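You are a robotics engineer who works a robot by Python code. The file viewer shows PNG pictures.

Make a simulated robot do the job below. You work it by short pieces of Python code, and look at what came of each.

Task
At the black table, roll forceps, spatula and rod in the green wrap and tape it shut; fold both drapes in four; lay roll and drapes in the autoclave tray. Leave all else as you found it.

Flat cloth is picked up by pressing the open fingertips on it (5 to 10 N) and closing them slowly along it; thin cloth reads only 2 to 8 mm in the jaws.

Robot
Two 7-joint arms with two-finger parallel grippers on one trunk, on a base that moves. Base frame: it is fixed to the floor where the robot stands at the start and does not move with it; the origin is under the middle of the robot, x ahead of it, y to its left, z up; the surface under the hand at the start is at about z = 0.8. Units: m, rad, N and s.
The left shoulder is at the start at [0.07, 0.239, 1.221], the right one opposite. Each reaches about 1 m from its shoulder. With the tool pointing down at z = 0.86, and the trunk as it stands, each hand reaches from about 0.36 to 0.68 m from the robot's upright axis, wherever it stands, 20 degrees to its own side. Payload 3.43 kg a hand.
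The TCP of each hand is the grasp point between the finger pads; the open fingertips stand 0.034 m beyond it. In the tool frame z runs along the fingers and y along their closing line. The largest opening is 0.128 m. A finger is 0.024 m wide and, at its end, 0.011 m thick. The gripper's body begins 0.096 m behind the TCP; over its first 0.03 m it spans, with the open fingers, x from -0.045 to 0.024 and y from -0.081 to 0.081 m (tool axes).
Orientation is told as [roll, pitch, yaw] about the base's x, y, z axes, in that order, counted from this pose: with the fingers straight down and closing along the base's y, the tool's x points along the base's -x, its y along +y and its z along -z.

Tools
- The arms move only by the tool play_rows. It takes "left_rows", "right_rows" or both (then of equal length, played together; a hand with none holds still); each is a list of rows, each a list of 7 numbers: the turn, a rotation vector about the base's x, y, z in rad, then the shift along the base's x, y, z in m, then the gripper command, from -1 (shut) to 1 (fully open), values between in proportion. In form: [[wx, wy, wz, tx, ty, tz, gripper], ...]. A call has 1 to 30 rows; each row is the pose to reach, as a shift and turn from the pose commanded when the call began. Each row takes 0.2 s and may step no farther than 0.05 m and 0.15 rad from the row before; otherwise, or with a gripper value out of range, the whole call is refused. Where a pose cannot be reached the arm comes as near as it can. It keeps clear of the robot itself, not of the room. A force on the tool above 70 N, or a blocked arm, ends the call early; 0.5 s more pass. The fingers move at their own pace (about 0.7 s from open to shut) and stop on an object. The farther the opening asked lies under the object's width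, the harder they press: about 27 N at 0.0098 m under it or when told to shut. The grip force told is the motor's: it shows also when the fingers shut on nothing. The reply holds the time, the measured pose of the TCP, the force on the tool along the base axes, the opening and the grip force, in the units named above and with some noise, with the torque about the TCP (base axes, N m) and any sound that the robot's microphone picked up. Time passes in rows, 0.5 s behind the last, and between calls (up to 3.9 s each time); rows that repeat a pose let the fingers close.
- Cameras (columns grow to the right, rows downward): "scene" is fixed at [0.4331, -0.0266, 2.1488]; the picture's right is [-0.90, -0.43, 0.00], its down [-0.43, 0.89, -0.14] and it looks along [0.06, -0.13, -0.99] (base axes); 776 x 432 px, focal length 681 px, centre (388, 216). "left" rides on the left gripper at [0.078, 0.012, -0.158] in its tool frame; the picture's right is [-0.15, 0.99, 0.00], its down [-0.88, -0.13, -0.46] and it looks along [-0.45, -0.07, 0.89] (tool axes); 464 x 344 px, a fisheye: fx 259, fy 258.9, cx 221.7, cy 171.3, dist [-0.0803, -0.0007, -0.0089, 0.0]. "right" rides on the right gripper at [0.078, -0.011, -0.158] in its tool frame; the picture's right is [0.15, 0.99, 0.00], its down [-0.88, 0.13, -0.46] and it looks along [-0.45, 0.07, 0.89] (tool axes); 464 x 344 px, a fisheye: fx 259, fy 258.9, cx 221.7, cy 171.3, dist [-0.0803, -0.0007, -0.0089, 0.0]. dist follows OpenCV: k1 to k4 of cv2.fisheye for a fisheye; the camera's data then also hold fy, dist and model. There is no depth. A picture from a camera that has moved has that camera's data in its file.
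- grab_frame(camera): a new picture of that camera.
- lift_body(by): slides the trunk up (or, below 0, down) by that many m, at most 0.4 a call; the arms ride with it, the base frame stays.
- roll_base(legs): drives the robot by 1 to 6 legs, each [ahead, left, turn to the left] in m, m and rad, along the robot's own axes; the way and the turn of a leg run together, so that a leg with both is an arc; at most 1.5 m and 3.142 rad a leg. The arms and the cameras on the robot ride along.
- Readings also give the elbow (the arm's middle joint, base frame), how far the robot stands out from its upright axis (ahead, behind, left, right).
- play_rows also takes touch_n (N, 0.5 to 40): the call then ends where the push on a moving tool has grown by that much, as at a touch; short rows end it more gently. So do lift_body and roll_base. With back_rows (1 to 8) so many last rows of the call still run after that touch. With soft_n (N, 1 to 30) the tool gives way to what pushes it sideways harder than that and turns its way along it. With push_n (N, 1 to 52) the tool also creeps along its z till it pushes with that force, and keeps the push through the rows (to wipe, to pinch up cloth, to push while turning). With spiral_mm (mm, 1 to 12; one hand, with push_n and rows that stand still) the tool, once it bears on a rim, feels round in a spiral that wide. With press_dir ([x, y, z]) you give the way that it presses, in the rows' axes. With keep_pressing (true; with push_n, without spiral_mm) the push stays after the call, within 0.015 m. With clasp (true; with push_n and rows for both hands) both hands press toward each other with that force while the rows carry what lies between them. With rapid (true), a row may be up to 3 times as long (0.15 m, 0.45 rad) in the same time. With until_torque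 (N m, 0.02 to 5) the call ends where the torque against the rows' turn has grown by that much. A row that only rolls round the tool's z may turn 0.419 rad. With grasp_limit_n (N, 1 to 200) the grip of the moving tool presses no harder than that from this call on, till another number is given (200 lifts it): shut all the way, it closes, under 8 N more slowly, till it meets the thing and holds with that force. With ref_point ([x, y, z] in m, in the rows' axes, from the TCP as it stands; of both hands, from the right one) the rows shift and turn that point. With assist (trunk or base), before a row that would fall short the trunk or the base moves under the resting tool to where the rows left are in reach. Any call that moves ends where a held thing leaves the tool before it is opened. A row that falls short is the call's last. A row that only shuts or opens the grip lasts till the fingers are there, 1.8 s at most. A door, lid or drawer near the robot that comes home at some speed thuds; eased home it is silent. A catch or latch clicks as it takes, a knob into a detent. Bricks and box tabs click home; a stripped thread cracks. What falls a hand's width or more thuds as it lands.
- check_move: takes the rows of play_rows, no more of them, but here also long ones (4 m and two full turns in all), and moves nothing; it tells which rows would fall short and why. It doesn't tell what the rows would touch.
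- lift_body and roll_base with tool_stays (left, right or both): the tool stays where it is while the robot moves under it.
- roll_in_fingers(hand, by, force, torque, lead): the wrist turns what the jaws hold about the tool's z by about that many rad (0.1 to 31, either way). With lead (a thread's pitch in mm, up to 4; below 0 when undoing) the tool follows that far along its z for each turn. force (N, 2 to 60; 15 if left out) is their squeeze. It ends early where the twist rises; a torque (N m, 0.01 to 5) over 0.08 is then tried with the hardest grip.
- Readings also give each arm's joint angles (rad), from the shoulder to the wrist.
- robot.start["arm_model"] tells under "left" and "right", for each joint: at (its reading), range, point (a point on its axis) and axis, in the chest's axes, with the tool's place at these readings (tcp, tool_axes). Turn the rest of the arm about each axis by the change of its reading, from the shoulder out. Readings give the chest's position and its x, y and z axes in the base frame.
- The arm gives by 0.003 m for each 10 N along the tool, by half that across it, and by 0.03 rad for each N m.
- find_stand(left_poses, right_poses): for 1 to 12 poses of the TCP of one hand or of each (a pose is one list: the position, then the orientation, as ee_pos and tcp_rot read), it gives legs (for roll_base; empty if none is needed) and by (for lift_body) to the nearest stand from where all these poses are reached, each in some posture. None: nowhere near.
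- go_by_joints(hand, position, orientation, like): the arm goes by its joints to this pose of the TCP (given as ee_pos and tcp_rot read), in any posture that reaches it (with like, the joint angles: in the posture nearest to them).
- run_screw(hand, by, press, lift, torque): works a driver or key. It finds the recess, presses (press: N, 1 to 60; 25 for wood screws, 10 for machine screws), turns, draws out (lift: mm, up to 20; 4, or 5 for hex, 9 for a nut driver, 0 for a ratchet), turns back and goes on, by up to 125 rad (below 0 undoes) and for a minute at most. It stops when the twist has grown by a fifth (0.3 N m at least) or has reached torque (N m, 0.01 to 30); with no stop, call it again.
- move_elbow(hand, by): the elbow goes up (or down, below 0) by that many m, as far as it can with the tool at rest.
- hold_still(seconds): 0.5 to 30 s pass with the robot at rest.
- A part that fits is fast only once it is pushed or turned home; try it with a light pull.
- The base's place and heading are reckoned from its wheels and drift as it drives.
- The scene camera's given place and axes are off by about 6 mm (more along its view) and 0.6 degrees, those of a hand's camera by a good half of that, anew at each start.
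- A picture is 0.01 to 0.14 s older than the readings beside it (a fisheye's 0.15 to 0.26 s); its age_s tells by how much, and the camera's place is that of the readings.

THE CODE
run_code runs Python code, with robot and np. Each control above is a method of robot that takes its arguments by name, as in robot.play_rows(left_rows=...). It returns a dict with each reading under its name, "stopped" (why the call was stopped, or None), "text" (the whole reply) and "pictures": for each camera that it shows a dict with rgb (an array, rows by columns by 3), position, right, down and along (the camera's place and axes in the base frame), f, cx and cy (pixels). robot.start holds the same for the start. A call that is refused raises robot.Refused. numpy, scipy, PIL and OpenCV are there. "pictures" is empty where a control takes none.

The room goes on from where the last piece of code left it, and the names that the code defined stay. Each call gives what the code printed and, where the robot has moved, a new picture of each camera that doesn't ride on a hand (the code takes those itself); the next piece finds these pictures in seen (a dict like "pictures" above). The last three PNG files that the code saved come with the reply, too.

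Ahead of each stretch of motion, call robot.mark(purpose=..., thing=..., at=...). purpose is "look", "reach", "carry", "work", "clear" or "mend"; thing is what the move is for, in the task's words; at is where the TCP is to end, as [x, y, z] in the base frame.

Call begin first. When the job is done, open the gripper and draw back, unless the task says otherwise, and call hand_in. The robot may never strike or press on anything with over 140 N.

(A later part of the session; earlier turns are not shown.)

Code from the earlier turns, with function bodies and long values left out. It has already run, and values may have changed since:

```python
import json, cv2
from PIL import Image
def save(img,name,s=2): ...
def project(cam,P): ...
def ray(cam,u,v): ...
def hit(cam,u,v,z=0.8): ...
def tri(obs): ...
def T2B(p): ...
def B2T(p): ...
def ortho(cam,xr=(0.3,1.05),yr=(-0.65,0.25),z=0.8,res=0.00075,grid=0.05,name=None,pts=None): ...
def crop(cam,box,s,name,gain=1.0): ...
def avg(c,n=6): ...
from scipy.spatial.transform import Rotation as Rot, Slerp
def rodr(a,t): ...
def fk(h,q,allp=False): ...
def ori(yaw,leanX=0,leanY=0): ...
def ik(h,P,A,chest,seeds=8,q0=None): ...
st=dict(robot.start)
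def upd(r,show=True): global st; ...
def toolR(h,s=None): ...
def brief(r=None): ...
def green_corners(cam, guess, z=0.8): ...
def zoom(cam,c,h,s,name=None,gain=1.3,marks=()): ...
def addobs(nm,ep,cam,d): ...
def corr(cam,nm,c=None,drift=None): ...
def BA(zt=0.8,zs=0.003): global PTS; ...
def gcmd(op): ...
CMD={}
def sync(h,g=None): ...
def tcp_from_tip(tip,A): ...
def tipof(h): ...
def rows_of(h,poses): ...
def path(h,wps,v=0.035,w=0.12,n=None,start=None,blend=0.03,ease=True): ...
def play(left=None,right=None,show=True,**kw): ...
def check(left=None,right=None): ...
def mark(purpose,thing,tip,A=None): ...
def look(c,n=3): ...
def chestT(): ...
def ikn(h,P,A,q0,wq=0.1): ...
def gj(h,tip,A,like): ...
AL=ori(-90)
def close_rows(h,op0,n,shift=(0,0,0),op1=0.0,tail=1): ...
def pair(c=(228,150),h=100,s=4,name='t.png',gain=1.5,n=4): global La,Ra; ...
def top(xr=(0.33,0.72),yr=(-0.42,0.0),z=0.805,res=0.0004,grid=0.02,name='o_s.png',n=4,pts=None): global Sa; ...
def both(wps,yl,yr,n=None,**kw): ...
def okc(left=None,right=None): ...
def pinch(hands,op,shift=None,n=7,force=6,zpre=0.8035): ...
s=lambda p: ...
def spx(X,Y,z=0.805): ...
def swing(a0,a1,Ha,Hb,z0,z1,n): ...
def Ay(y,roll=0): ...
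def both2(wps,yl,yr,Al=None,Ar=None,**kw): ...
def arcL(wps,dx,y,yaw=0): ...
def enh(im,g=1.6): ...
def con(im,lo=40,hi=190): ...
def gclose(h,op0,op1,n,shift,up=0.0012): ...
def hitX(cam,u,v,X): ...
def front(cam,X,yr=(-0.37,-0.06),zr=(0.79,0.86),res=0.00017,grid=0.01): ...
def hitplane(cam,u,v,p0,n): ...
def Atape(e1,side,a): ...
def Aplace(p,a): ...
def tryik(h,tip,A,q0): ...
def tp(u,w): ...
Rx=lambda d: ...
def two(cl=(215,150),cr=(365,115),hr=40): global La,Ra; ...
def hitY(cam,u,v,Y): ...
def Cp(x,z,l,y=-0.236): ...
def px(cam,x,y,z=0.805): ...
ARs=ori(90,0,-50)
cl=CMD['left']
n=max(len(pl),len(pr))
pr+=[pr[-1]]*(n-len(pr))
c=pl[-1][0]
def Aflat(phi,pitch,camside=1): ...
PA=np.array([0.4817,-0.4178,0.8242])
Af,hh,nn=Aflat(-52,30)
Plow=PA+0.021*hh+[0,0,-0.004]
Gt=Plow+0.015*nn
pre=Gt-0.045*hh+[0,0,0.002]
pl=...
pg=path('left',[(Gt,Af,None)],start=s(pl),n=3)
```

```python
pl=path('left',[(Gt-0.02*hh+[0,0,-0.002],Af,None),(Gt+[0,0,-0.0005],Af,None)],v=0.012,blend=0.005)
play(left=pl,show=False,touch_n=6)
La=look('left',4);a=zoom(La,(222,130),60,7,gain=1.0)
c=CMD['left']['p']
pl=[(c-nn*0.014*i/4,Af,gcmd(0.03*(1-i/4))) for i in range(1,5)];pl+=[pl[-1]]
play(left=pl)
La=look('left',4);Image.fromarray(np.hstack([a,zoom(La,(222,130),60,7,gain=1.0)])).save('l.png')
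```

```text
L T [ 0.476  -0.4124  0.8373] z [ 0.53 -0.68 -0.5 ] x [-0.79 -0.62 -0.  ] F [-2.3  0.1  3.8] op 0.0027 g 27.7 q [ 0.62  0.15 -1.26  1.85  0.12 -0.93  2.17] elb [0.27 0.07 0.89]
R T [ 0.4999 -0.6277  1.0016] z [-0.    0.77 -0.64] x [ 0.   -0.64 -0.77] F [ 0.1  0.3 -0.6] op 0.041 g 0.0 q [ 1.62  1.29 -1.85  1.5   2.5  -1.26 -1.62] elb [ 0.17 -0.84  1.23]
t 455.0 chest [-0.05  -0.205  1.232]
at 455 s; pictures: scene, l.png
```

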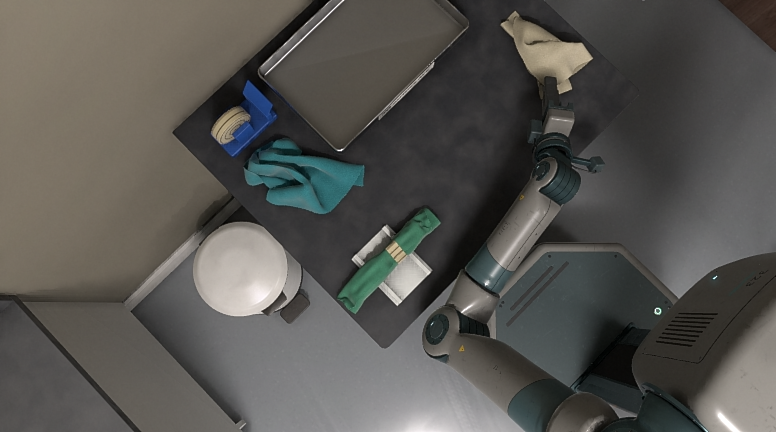

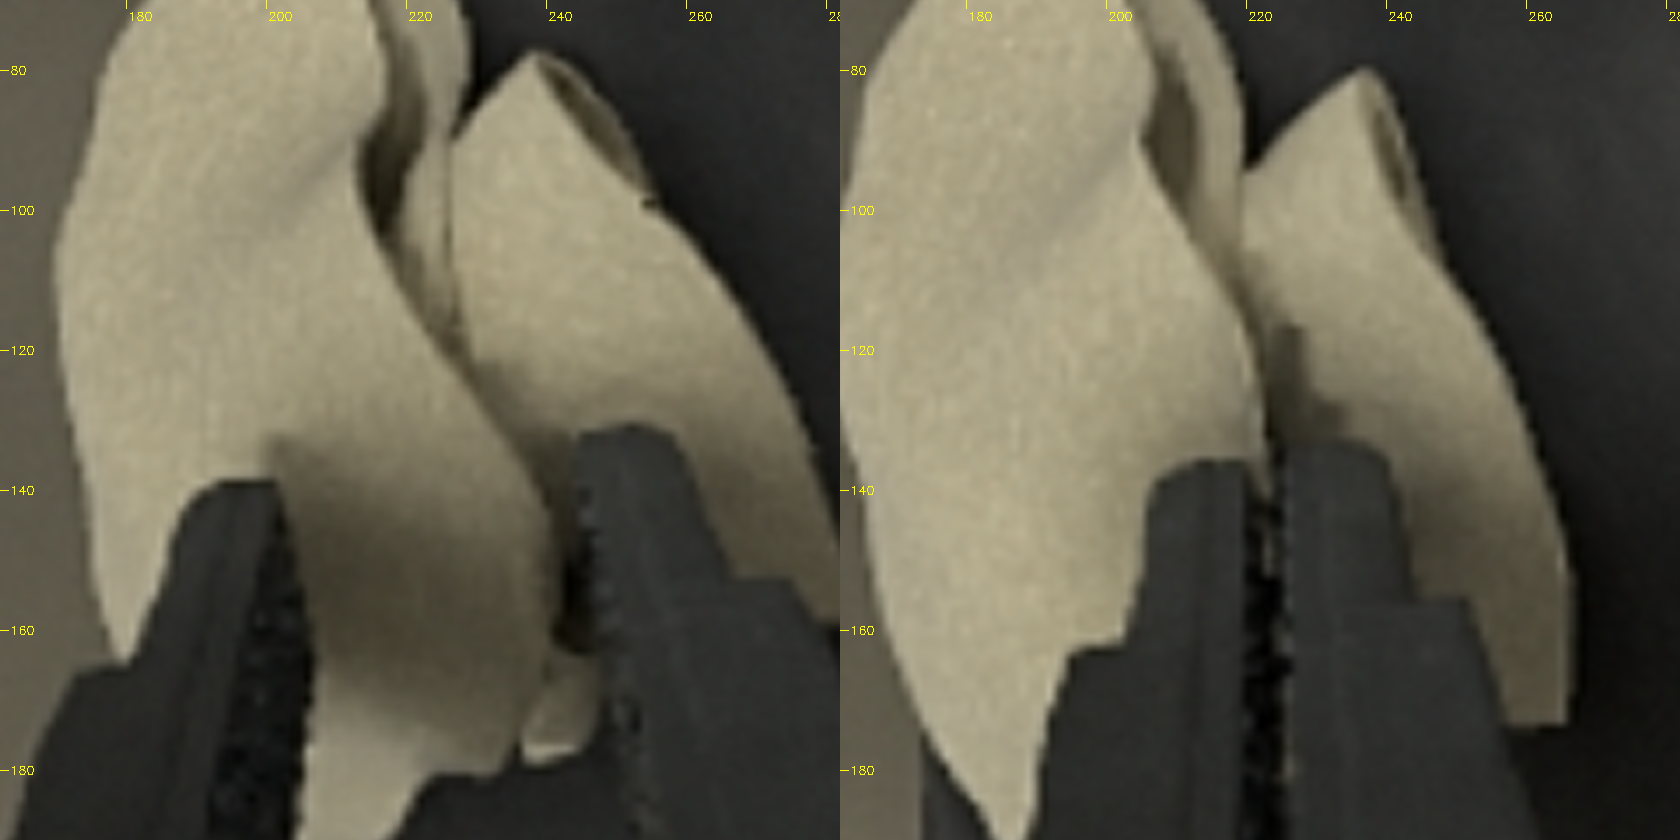

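```python
AH=ori(-90,0,40)
qn=st['left_joint angles']
for z in (1.15,1.2,1.25):
    print(z,tryik('left',(0.52,-0.19,z),AH,[1.9,0.5,-1.8,1.8,1.6,-1.2,0]))
pl=path('left',[([0.50,-0.41,0.90],Af,None),([0.51,-0.33,1.05],Rot.from_matrix([Af,AH]).mean().as_matrix(),None),([0.52,-0.19,1.21],AH,None)],v=0.028,w=0.1)
print(len(pl));r=check(left=pl);print(r['text'])
print(st['trunk travel left (down, up)'])
```

```text
1.15 (array([ 1.63,  0.65, -1.32,  1.83,  1.95, -1.19, -0.39]), np.float64(0.0), array([0.37, 0.27, 1.26]))
1.2 (array([ 1.7 ,  0.62, -1.28,  1.78,  2.01, -1.25, -0.38]), np.float64(0.0), array([0.37, 0.26, 1.29]))
1.25 (array([ 1.77,  0.6 , -1.25,  1.71,  2.07, -1.32, -0.37]), np.float64(0.0), array([0.37, 0.25, 1.32]))
30
check: every row is in reach
every row is in reach
[-0.713, 0.227]
at 455 s; pictures: scene
```

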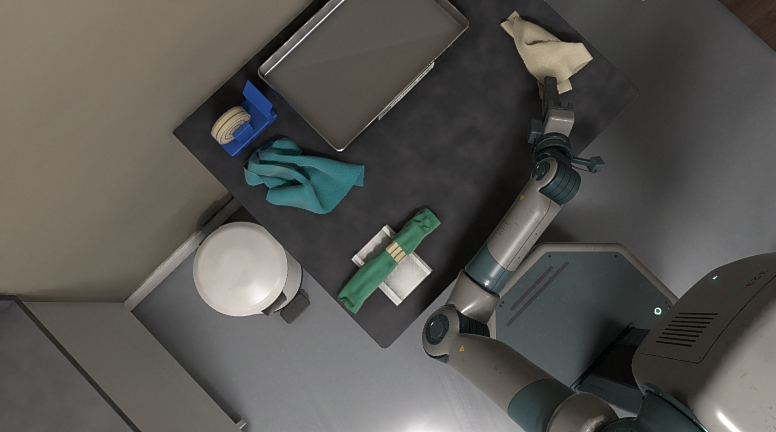

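```python
mark('work','beige drape',[0.52,-0.19,1.21],AH)
play(left=pl)
La=look('left',4);Ra=look('right',4)
Image.fromarray(np.hstack([zoom(La,(226,172),160,3,gain=1.2),zoom(Ra,(226,172),160,3,gain=1.2)])).save('t.png')
```

```text
L T [ 0.5202 -0.1684  1.2361] z [-0.   -0.64 -0.77] x [ 0.    0.77 -0.64] F [-0.2 -0.2  1.7] op 0.0027 g 27.8 q [ 1.74  0.63 -1.29  1.78  2.04 -1.25 -0.37] elb [0.37 0.27 1.3 ]
R T [ 0.4999 -0.6275  1.0017] z [-0.    0.77 -0.64] x [ 0.   -0.64 -0.77] F [ 0.7  0.7 -0.5] op 0.041 g 0.0 q [ 1.62  1.3  -1.85  1.5   2.51 -1.26 -1.62] elb [ 0.17 -0.84  1.23]
t 461.3 chest [-0.049 -0.204  1.231]
at 462 s; pictures: scene, t.png
```

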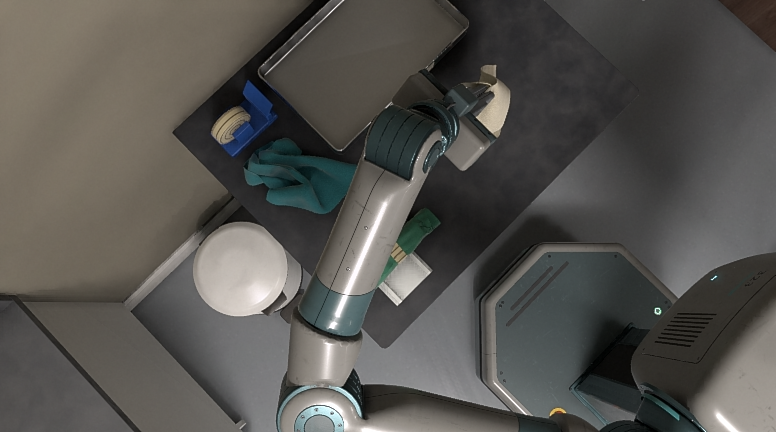

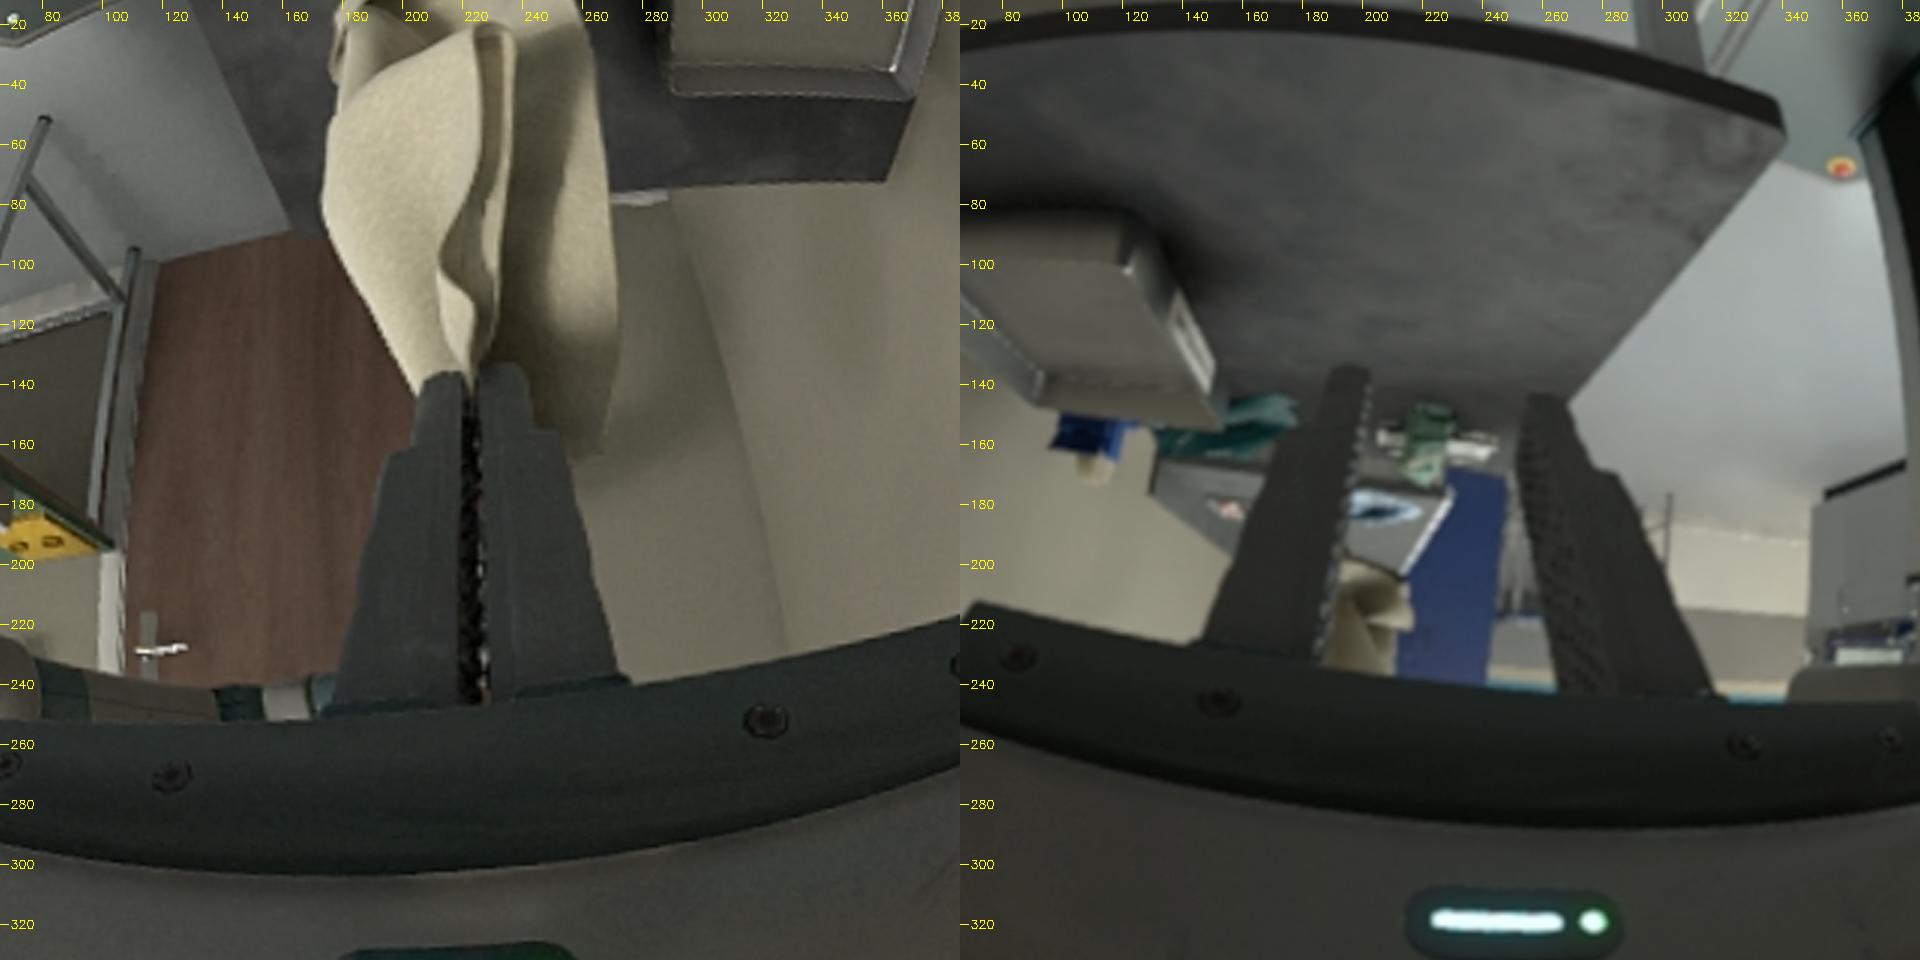

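```python
La=look('left',8);Ra=look('right',8);Sa=look('scene',8)
Image.fromarray(np.hstack([zoom(La,(222,85),85,6,gain=1.0),cv2.resize(zoom(Ra,(205,215),34,12,gain=1.3),(1020,1020))[:,100:900]])).save('t.png')
zoom(Sa,(488,102),45,10,'c1.png',gain=1.1)
print(hitY(Ra,200,200,-0.22),hitY(Ra,216,220,-0.22))
```

```text
[ 0.5164698  -0.22        0.98106278] [ 0.47533308 -0.22        1.021539  ]
at 462 s; pictures: t.png, c1.png
```

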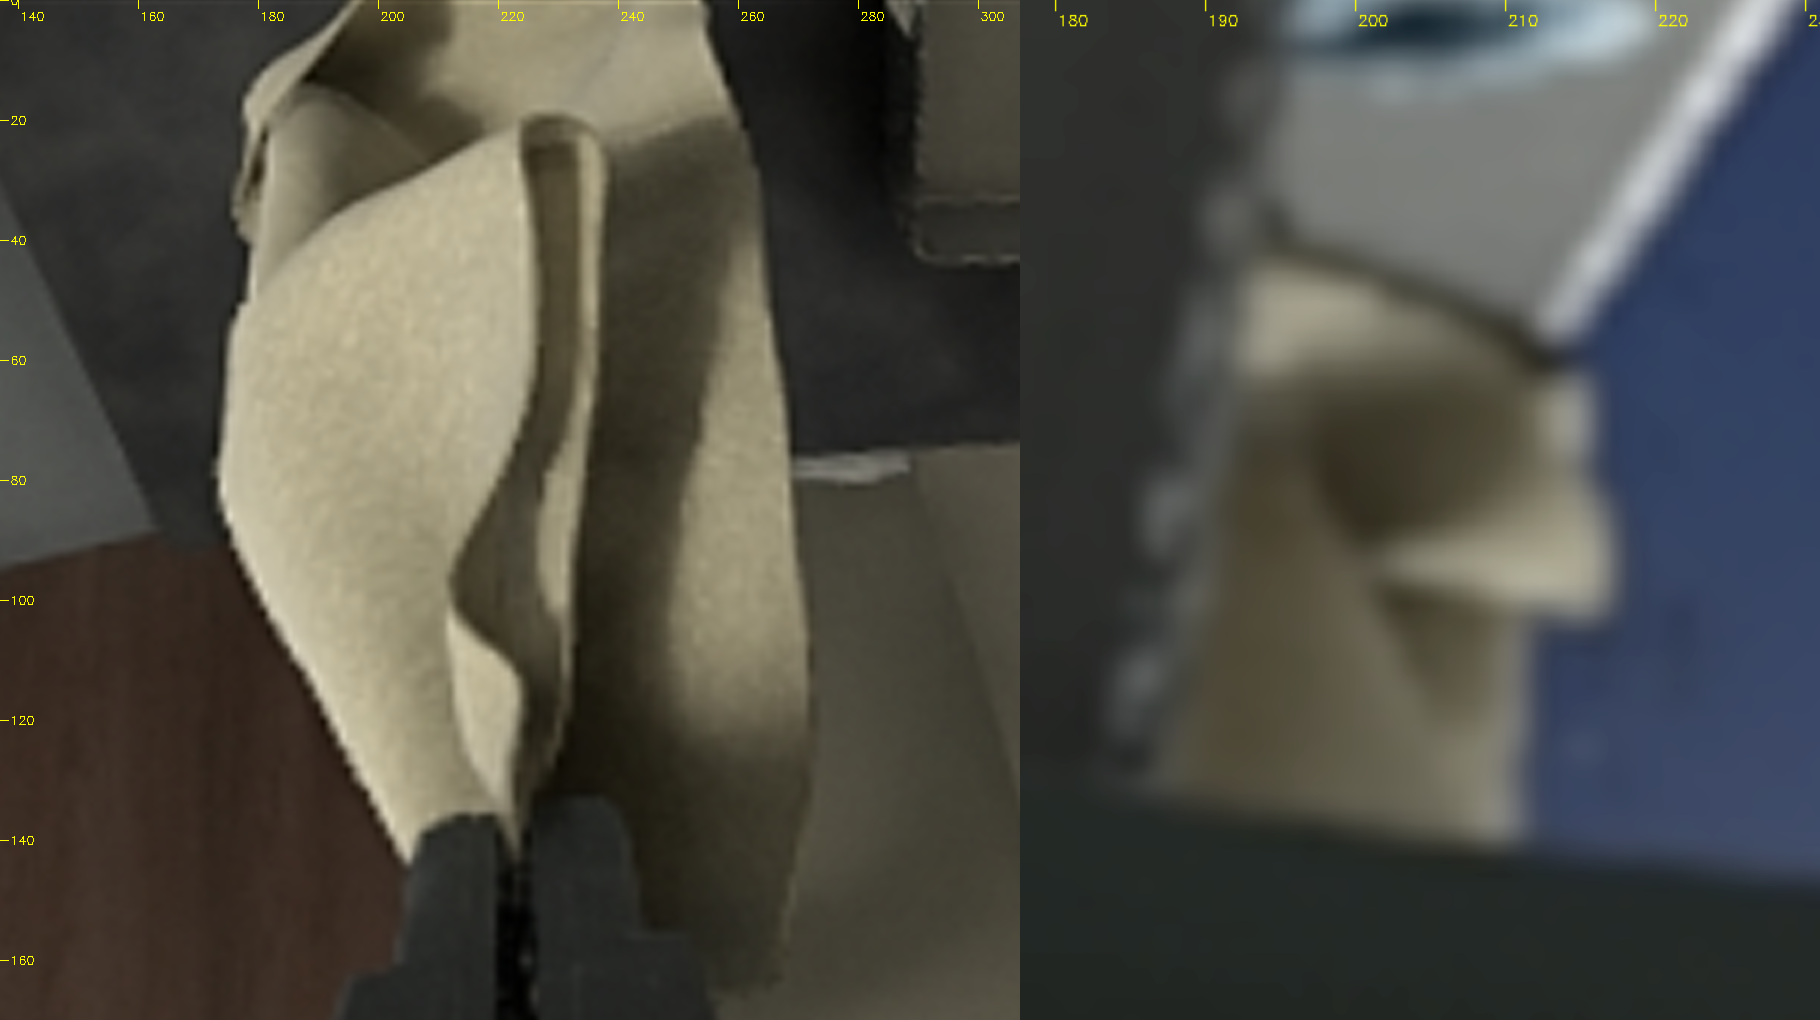

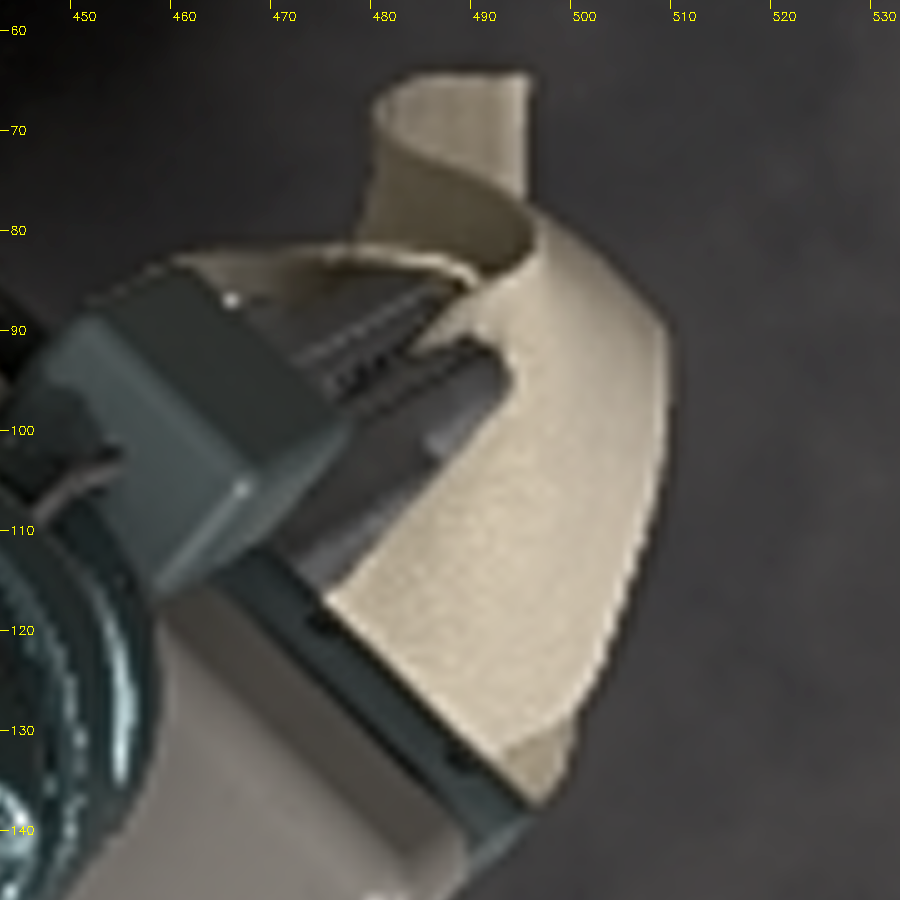

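```python
pl=path('left',[([0.52,-0.19,1.11],AH,None)],n=9)
pr=path('right',[([0.51,-0.42,1.06],ARs,gcmd(0.11))],n=9)
if okc(pl,pr):
    mark('mend','beige drape',[0.51,-0.42,1.06],ARs)
    play(left=pl,right=pr)
    La=look('left',6);Ra=look('right',6);Sa=look('scene',6)
    im=zoom(Ra,(226,140),110,5,gain=1.2);Image.fromarray(im[::-1,::-1]).save('r.png')
    Image.fromarray(np.hstack([zoom(La,(222,85),85,5,gain=1.0),zoom(Sa,(488,112),42,10,gain=1.1)[:840].repeat(1,0) if False else cv2.resize(zoom(Sa,(488,112),45,10,gain=1.1),(850,850))])).save('t.png')
```

```text
check: every row is in reach
L T [ 0.5198 -0.1694  1.1363] z [-0.   -0.64 -0.77] x [ 0.    0.77 -0.64] F [-0.4 -0.4  2.5] op 0.0027 g 26.4 q [ 1.59  0.66 -1.35  1.87  1.9  -1.13 -0.39] elb [0.37 0.28 1.25]
R T [ 0.5095 -0.4476  1.0818] z [ 0.    0.77 -0.64] x [ 0.   -0.64 -0.77] F [ 0.2  0.6 -0.4] op 0.1098 g 0.2 q [ 1.77  1.14 -1.82  1.84  2.42 -0.99 -1.16] elb [ 0.22 -0.82  1.26]
t 464.7 chest [-0.049 -0.204  1.232]
at 465 s; pictures: scene, r.png, t.png
```

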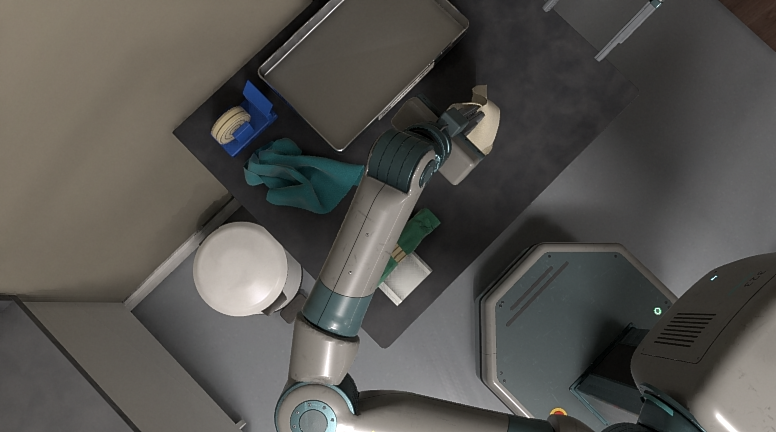

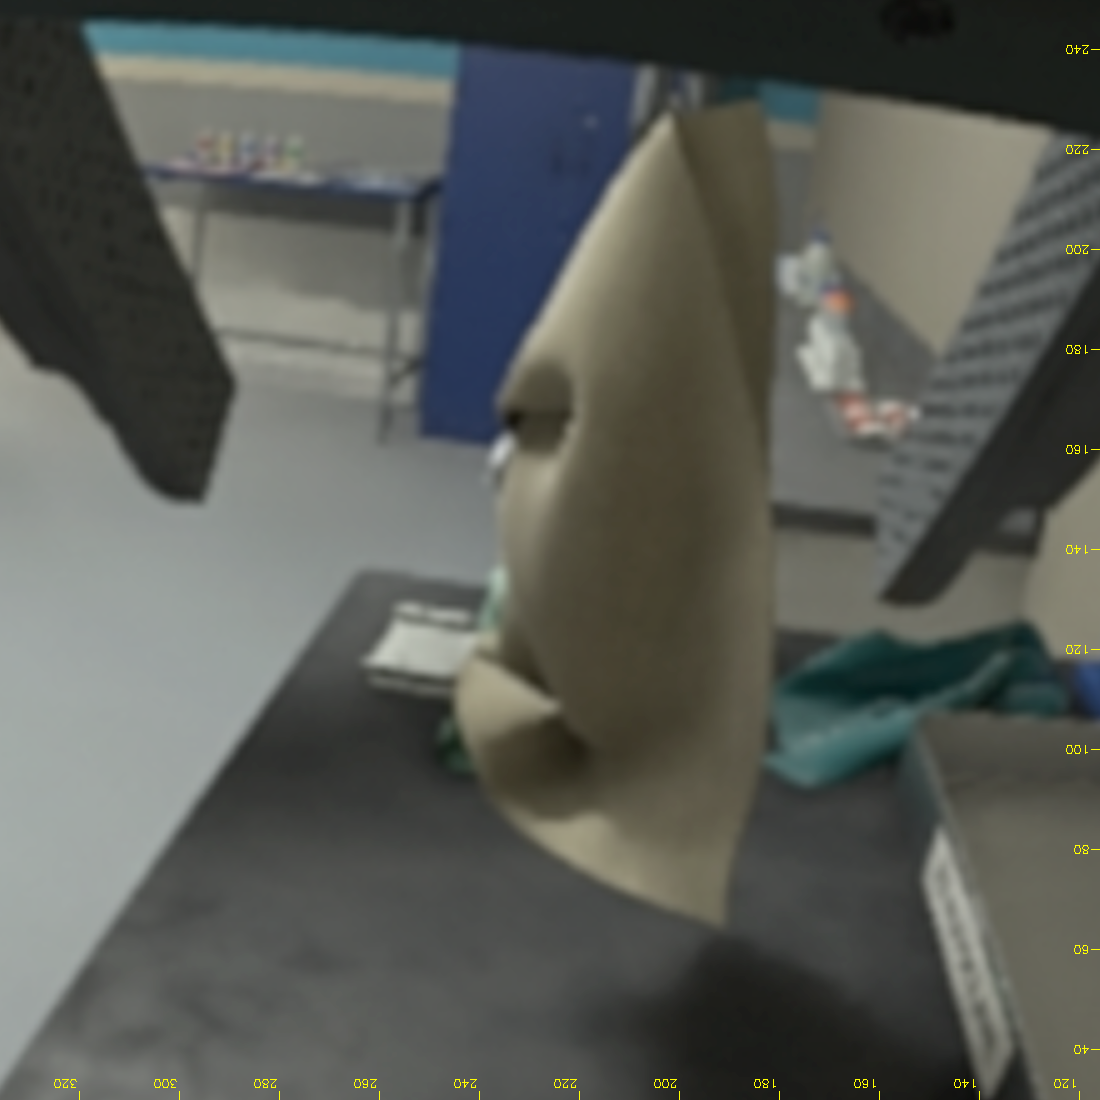

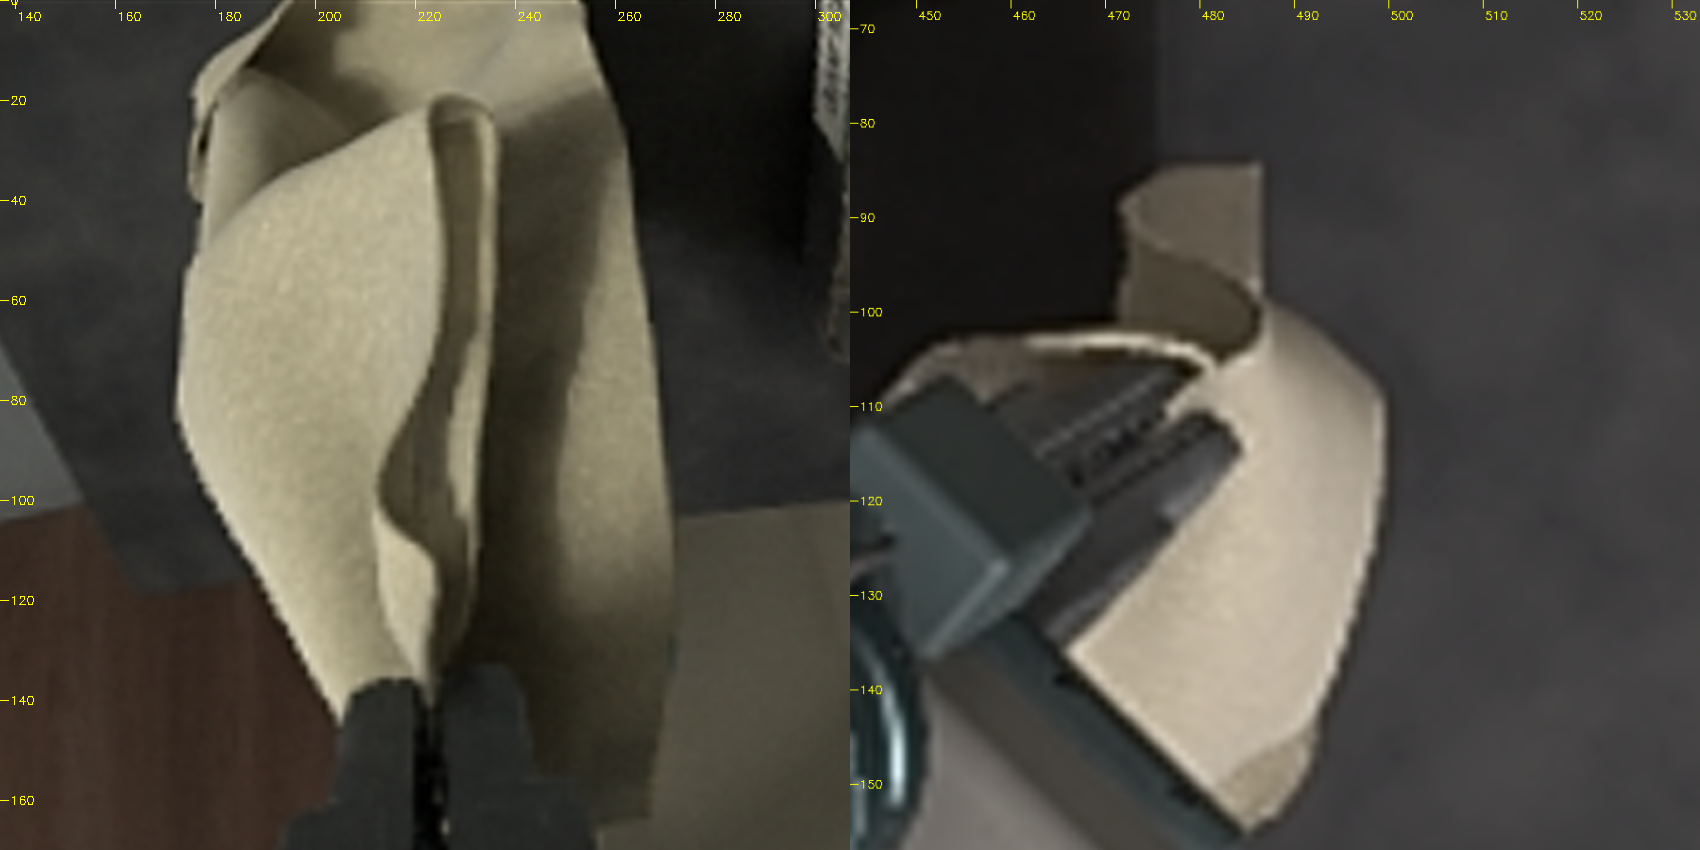

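```python
def curve3d(c1,pts1,c2,pts2):
    """for each point of pts1 find the best match on polyline pts2"""
    P2=np.array(pts2,float);t=np.linspace(0,len(P2)-1,200);Q=np.stack([np.interp(t,range(len(P2)),P2[:,k]) for k in (0,1)],1);out=[]
    for u,v in pts1:
        best=min((tri([(c1,u,v),(c2,*q)]) for q in Q),key=lambda r:np.abs(r[1]).sum());out.append(np.r_[B2T(best[0]),np.abs(best[1]).max()])
    return np.array(out).round(4)
p,e=tri([(Ra,190.8,64.6),(Sa,486.4,84.2)]);PD=B2T(p);print(PD.round(4),e)
Image.fromarray(np.hstack([zoom(Ra,(208,95),40,11,gain=1.3),zoom(Sa,(480,95),20,22,gain=1.2)])).save('t.png')
print(curve3d(Sa,[(482,84.4),(477,84.7),(474,86.5)],Ra,[(190.8,64.6),(189.5,75),(186,88),(183,100),(181.5,115),(181,140)]))
print(curve3d(Sa,[(486.5,88),(486.5,92),(486.5,96)],Ra,[(190.8,64.6),(205,70),(220,77),(235,87),(242,97),(245,110)]))
```

```text
[ 0.5674 -0.3105  0.8997] [array([0.6, 0. ]), array([-0.3, -0.3])]
[[ 0.569  -0.2963  0.9226  0.    ]
 [ 0.5721 -0.2814  0.9461  0.    ]
 [ 0.572  -0.2714  0.9571  0.    ]]
[[ 0.5614 -0.3056  0.8987  0.1   ]
 [ 0.5558 -0.3005  0.8971  0.    ]
 [ 0.5505 -0.2954  0.8953  0.    ]]
at 465 s; pictures: t.png
```

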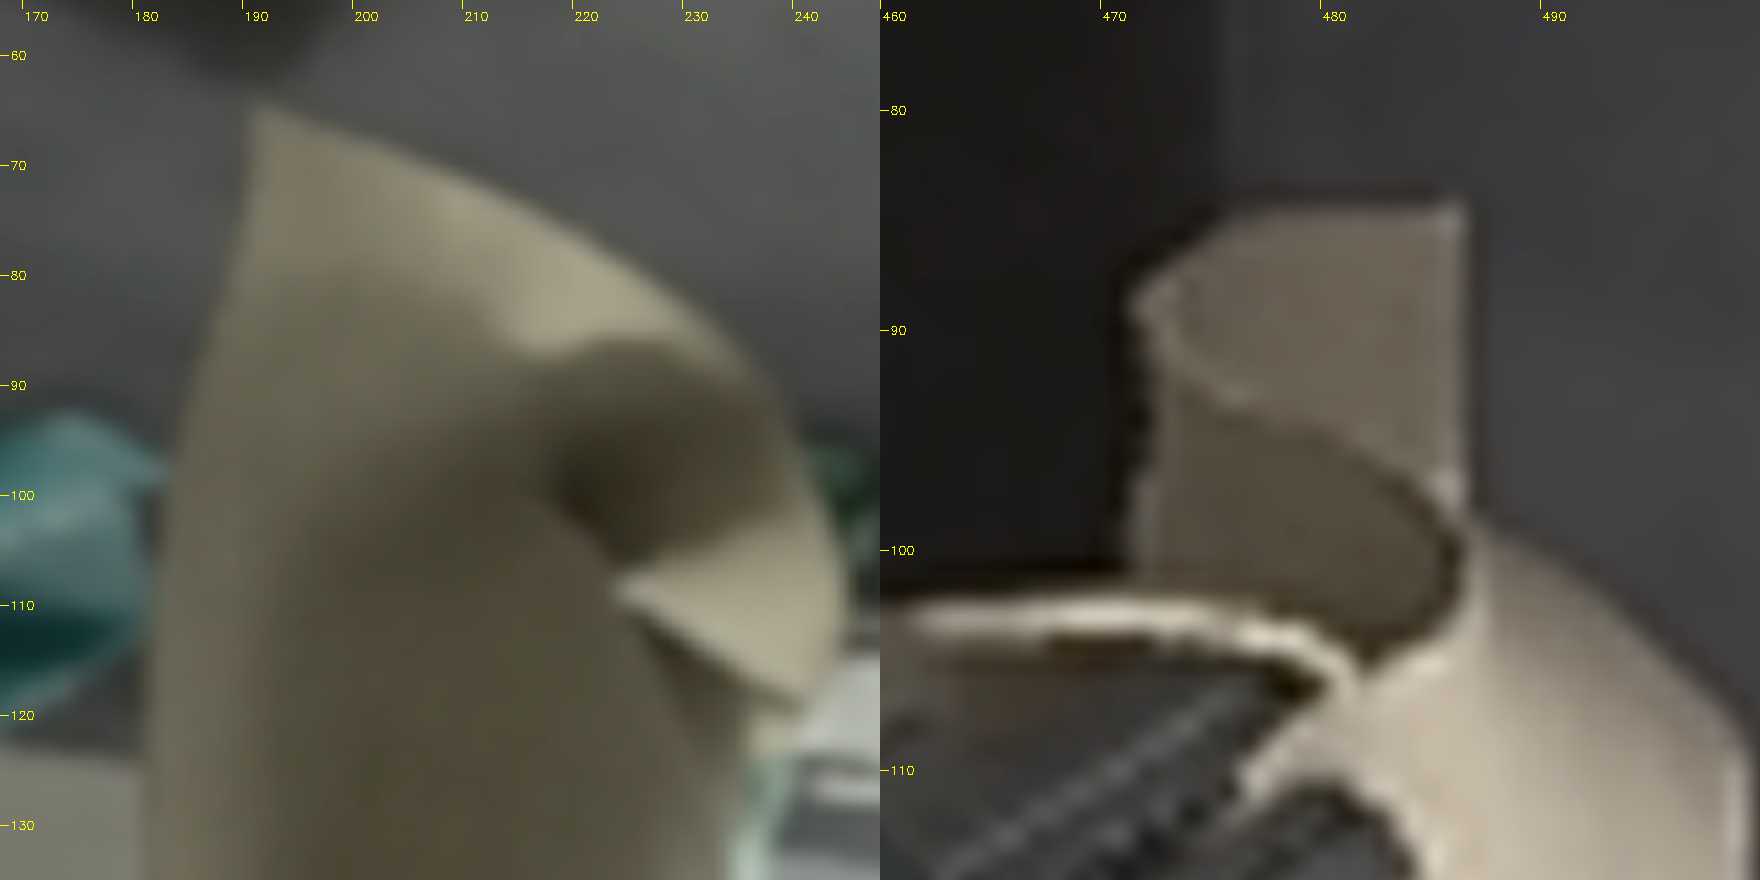

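```python
def nrmz(v): v=np.array(v,float);return v/np.linalg.norm(v)
ea=nrmz([0.0047,0.029,0.046]);eb=nrmz([-0.0169,0.0151,-0.0044])
Rz=rodr([0,0,1],np.radians(-50));T0=tipof('left');T1=np.array([0.52,-0.17,1.135])
D1=T1+Rz@(PD-T0);ea1,eb1=Rz@ea,Rz@eb;print(D1.round(3),ea1.round(2),eb1.round(2))
def Acorner(ea,eb,ang):
    """tool z in the cloth plane, ang deg from edge eb toward edge ea; -x on ea's side"""
    n=nrmz(np.cross(ea,eb));u=nrmz(ea-(ea@eb)*eb);a=np.radians(ang)
    z=np.cos(a)*eb+np.sin(a)*u;x=-(np.cos(a)*u-np.sin(a)*eb);return np.stack([x,np.cross(z,x),z],1)
AH2=Rz@AH
for ang in (15,5,-5):
    Ac=Acorner(ea1,eb1,ang);Gc=D1+0.02*eb1+0.012*ea1;pre=Gc-0.07*Ac[:,2]
    pl=path('left',[(T1,AH2,None)],n=11);pr=path('right',[(pre+[0,-0.03,0.03],Ac,gcmd(0.07)),(pre,Ac,gcmd(0.05))],n=14);pl+=[pl[-1]]*3
    pg=path('right',[(Gc,Ac,None)],start=s(pr),n=3)
    print(ang,Ac[:,2].round(2),'cam',(tcp_from_tip(Gc,Ac)+Ac@[0.078,-0.011,-0.158]).round(3),okc(pl+[pl[-1]]*3,pr+pg))
```

```text
[ 0.459 -0.283  0.924] [0.46 0.28 0.84] [ 0.03  0.98 -0.19]
check: every row is in reach
15 [0.15 0.99 0.04] cam [ 0.412 -0.443  0.848] True
check: every row is in reach
5 [ 0.07  0.99 -0.11] cam [ 0.426 -0.457  0.879] True
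check: every row is in reach
-5 [-0.01  0.96 -0.27] cam [ 0.441 -0.465  0.91 ] True
at 465 s; pictures: scene
```

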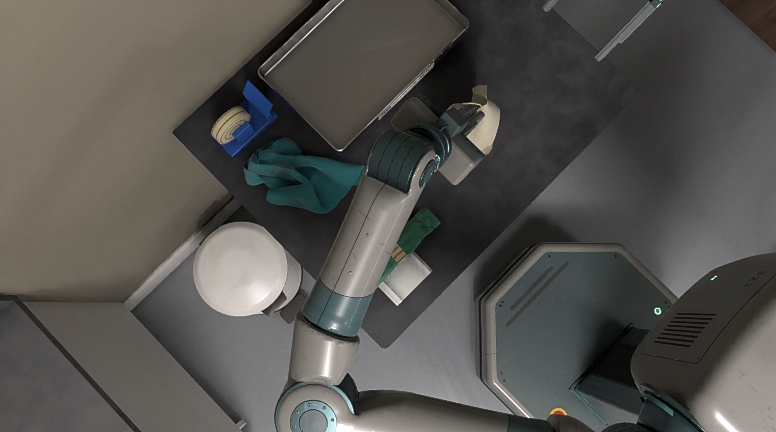

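```python
Ac=Acorner(ea1,eb1,7);Gc=D1+0.02*eb1+0.012*ea1;pre=Gc-0.07*Ac[:,2]
pl=path('left',[(T1,AH2,None)],n=11);pr=path('right',[(pre+[0,-0.03,0.03],Ac,gcmd(0.07)),(pre,Ac,gcmd(0.05))],n=14);pl+=[pl[-1]]*3
mark('reach','beige drape',Gc,Ac)
play(left=pl,right=pr)
Ra=look('right',4);Sa=look('scene',4)
mk=[D1,D1+0.03*ea1,D1+0.03*eb1]
cs=project(Sa,T2B(D1))
Image.fromarray(np.hstack([zoom(Ra,(226,160),80,5,gain=1.3,marks=[project(Ra,T2B(p)) for p in mk]),zoom(Sa,cs,40,10,gain=1.2,marks=[project(Sa,T2B(p)) for p in mk])])).save('t.png')
```

```text
L T [ 0.5362 -0.1563  1.1607] z [-0.49 -0.41 -0.77] x [ 0.59  0.49 -0.64] F [ 0.6 -1.2  0.2] op 0.0027 g 27.7 q [ 1.59  0.39 -1.27  1.3   2.22 -1.78 -1.36] elb [0.42 0.17 1.25]
R T [ 0.4564 -0.3646  0.9396] z [ 0.09  0.99 -0.08] x [-0.45 -0.03 -0.89] F [ 0.4 -0.3 -0.9] op 0.049 g 0.0 q [ 0.6   1.04 -1.03  1.85  2.72 -0.75 -1.32] elb [ 0.17 -0.8   1.04]
t 468.9 chest [-0.049 -0.204  1.232]
at 470 s; pictures: scene, t.png
```

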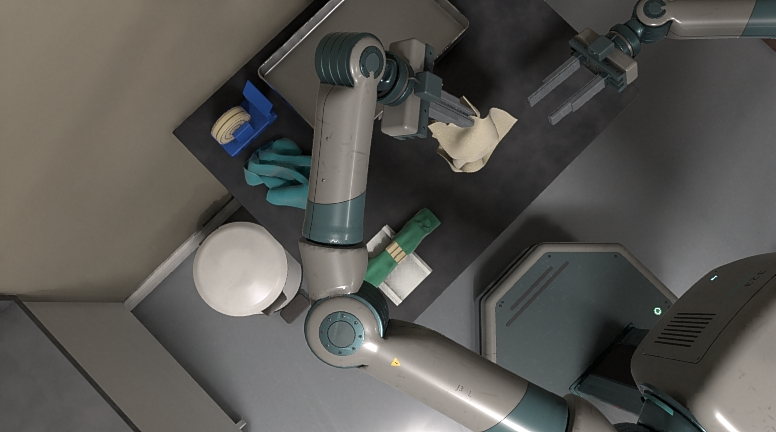

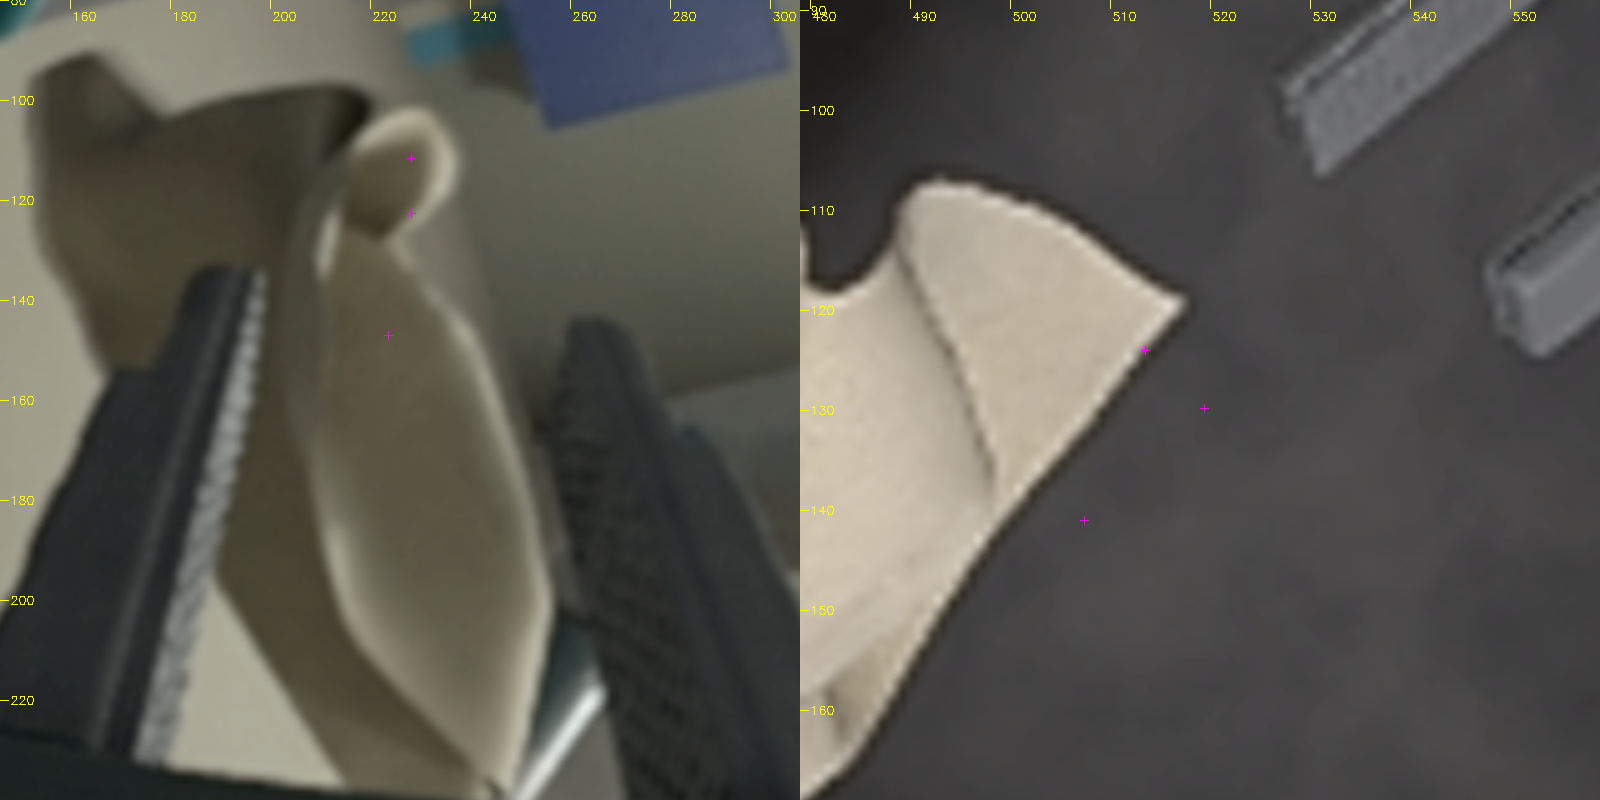

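```python
Ra=look('right',6);Sa=look('scene',6)
ep=[project(Ra,hit(Sa,517.5,119,z)) for z in (0.90,0.91,0.92,0.93,0.94,0.95)];print(np.round(ep,1))
Image.fromarray(np.hstack([zoom(Ra,(215,130),36,12,gain=1.4,marks=ep),zoom(Sa,(508,122),18,24,gain=1.1)])).save('t.png')
```

```text
[[198.6 108.7]
 [203.4 117.9]
 [208.1 126.8]
 [212.7 135.4]
 [217.  143.7]
 [221.1 151.6]]
at 470 s; pictures: t.png
```

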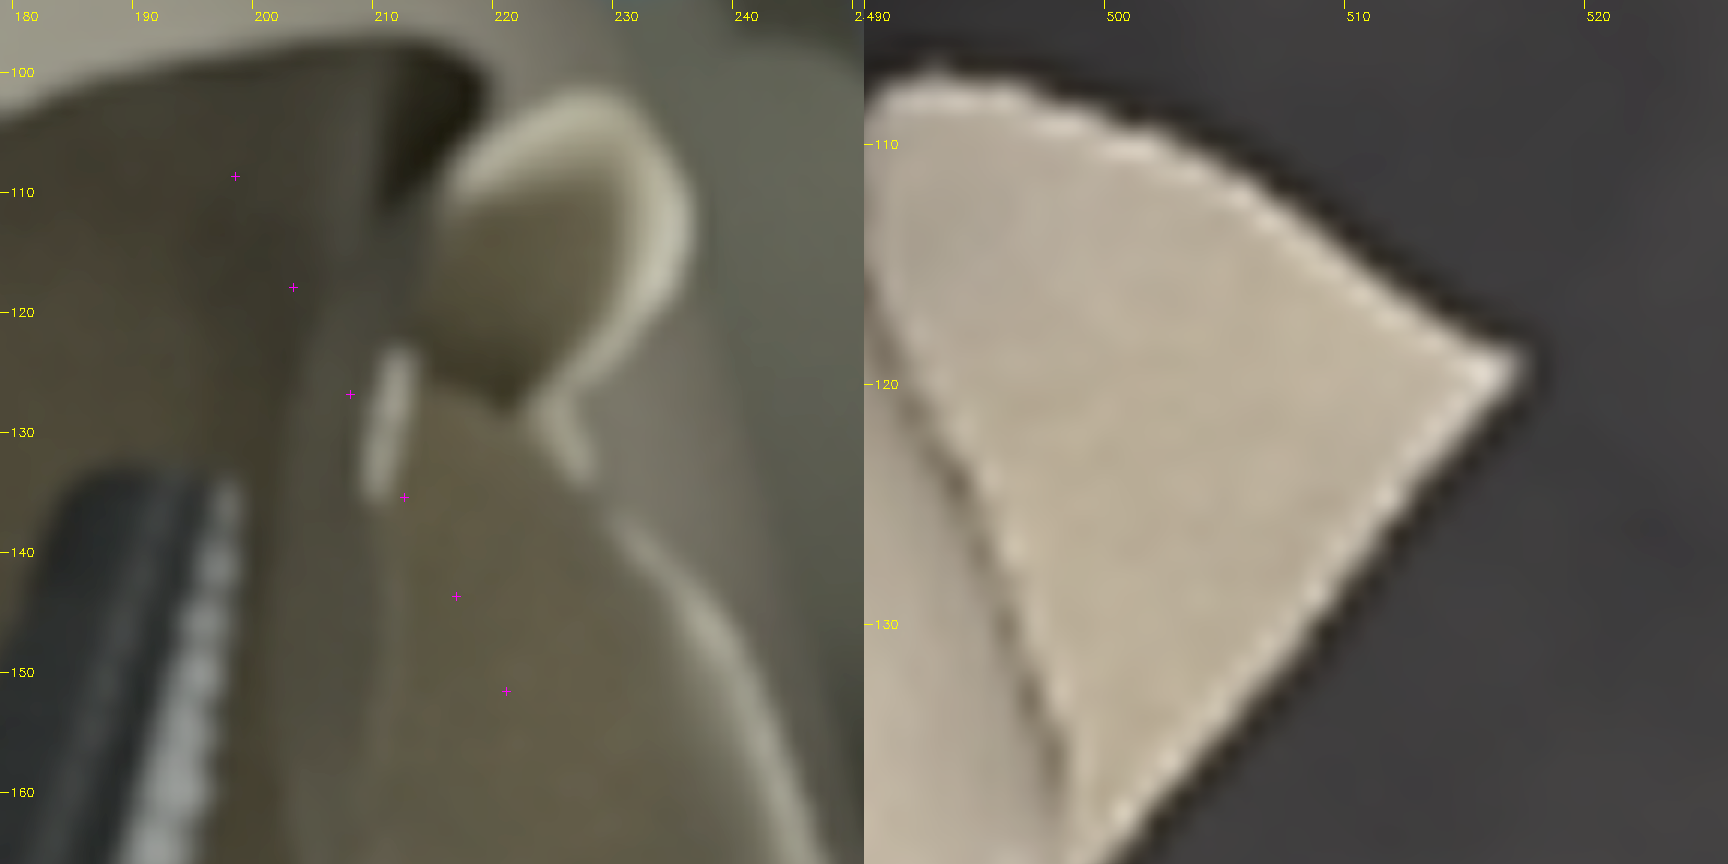

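```python
D2=B2T(hit(Sa,517.5,119,0.924));print(D2.round(4),D1.round(4))
Gc=D2+0.021*eb1+0.011*ea1
pr=path('right',[(Gc-0.035*Ac[:,2],Ac,gcmd(0.04)),(Gc,Ac,gcmd(0.03))],v=0.014,blend=0.01)
c=pr[-1][0];pr+=[(c,Ac,gcmd(0.018)),(c,Ac,gcmd(0.008)),(c,Ac,-1),(c,Ac,-1)]
if okc(None,pr):
    play(right=pr)
    Ra=look('right',4);Sa=look('scene',4)
    Image.fromarray(np.hstack([zoom(Ra,(226,150),60,7,gain=1.4),zoom(Sa,(508,122),30,14,gain=1.1)])).save('t.png')
```

```text
[ 0.476  -0.2957  0.924 ] [ 0.4592 -0.2832  0.9245]
check: every row is in reach
L T [ 0.5363 -0.1559  1.1607] z [-0.49 -0.41 -0.76] x [ 0.59  0.49 -0.64] F [ 0.1 -0.9  0.4] op 0.0027 g 27.3 q [ 1.59  0.39 -1.27  1.3   2.22 -1.78 -1.36] elb [0.42 0.17 1.25]
R T [ 0.4791 -0.3066  0.9325] z [ 0.09  0.99 -0.07] x [-0.45 -0.03 -0.89] F [ 0.3  0.1 -0.9] op 0.0019 g 27.2 q [ 0.54  0.87 -0.9   1.82  2.46 -0.73 -1.1 ] elb [ 0.19 -0.75  0.99]
t 472.2 chest [-0.049 -0.203  1.231]
at 472 s; pictures: scene, t.png
```

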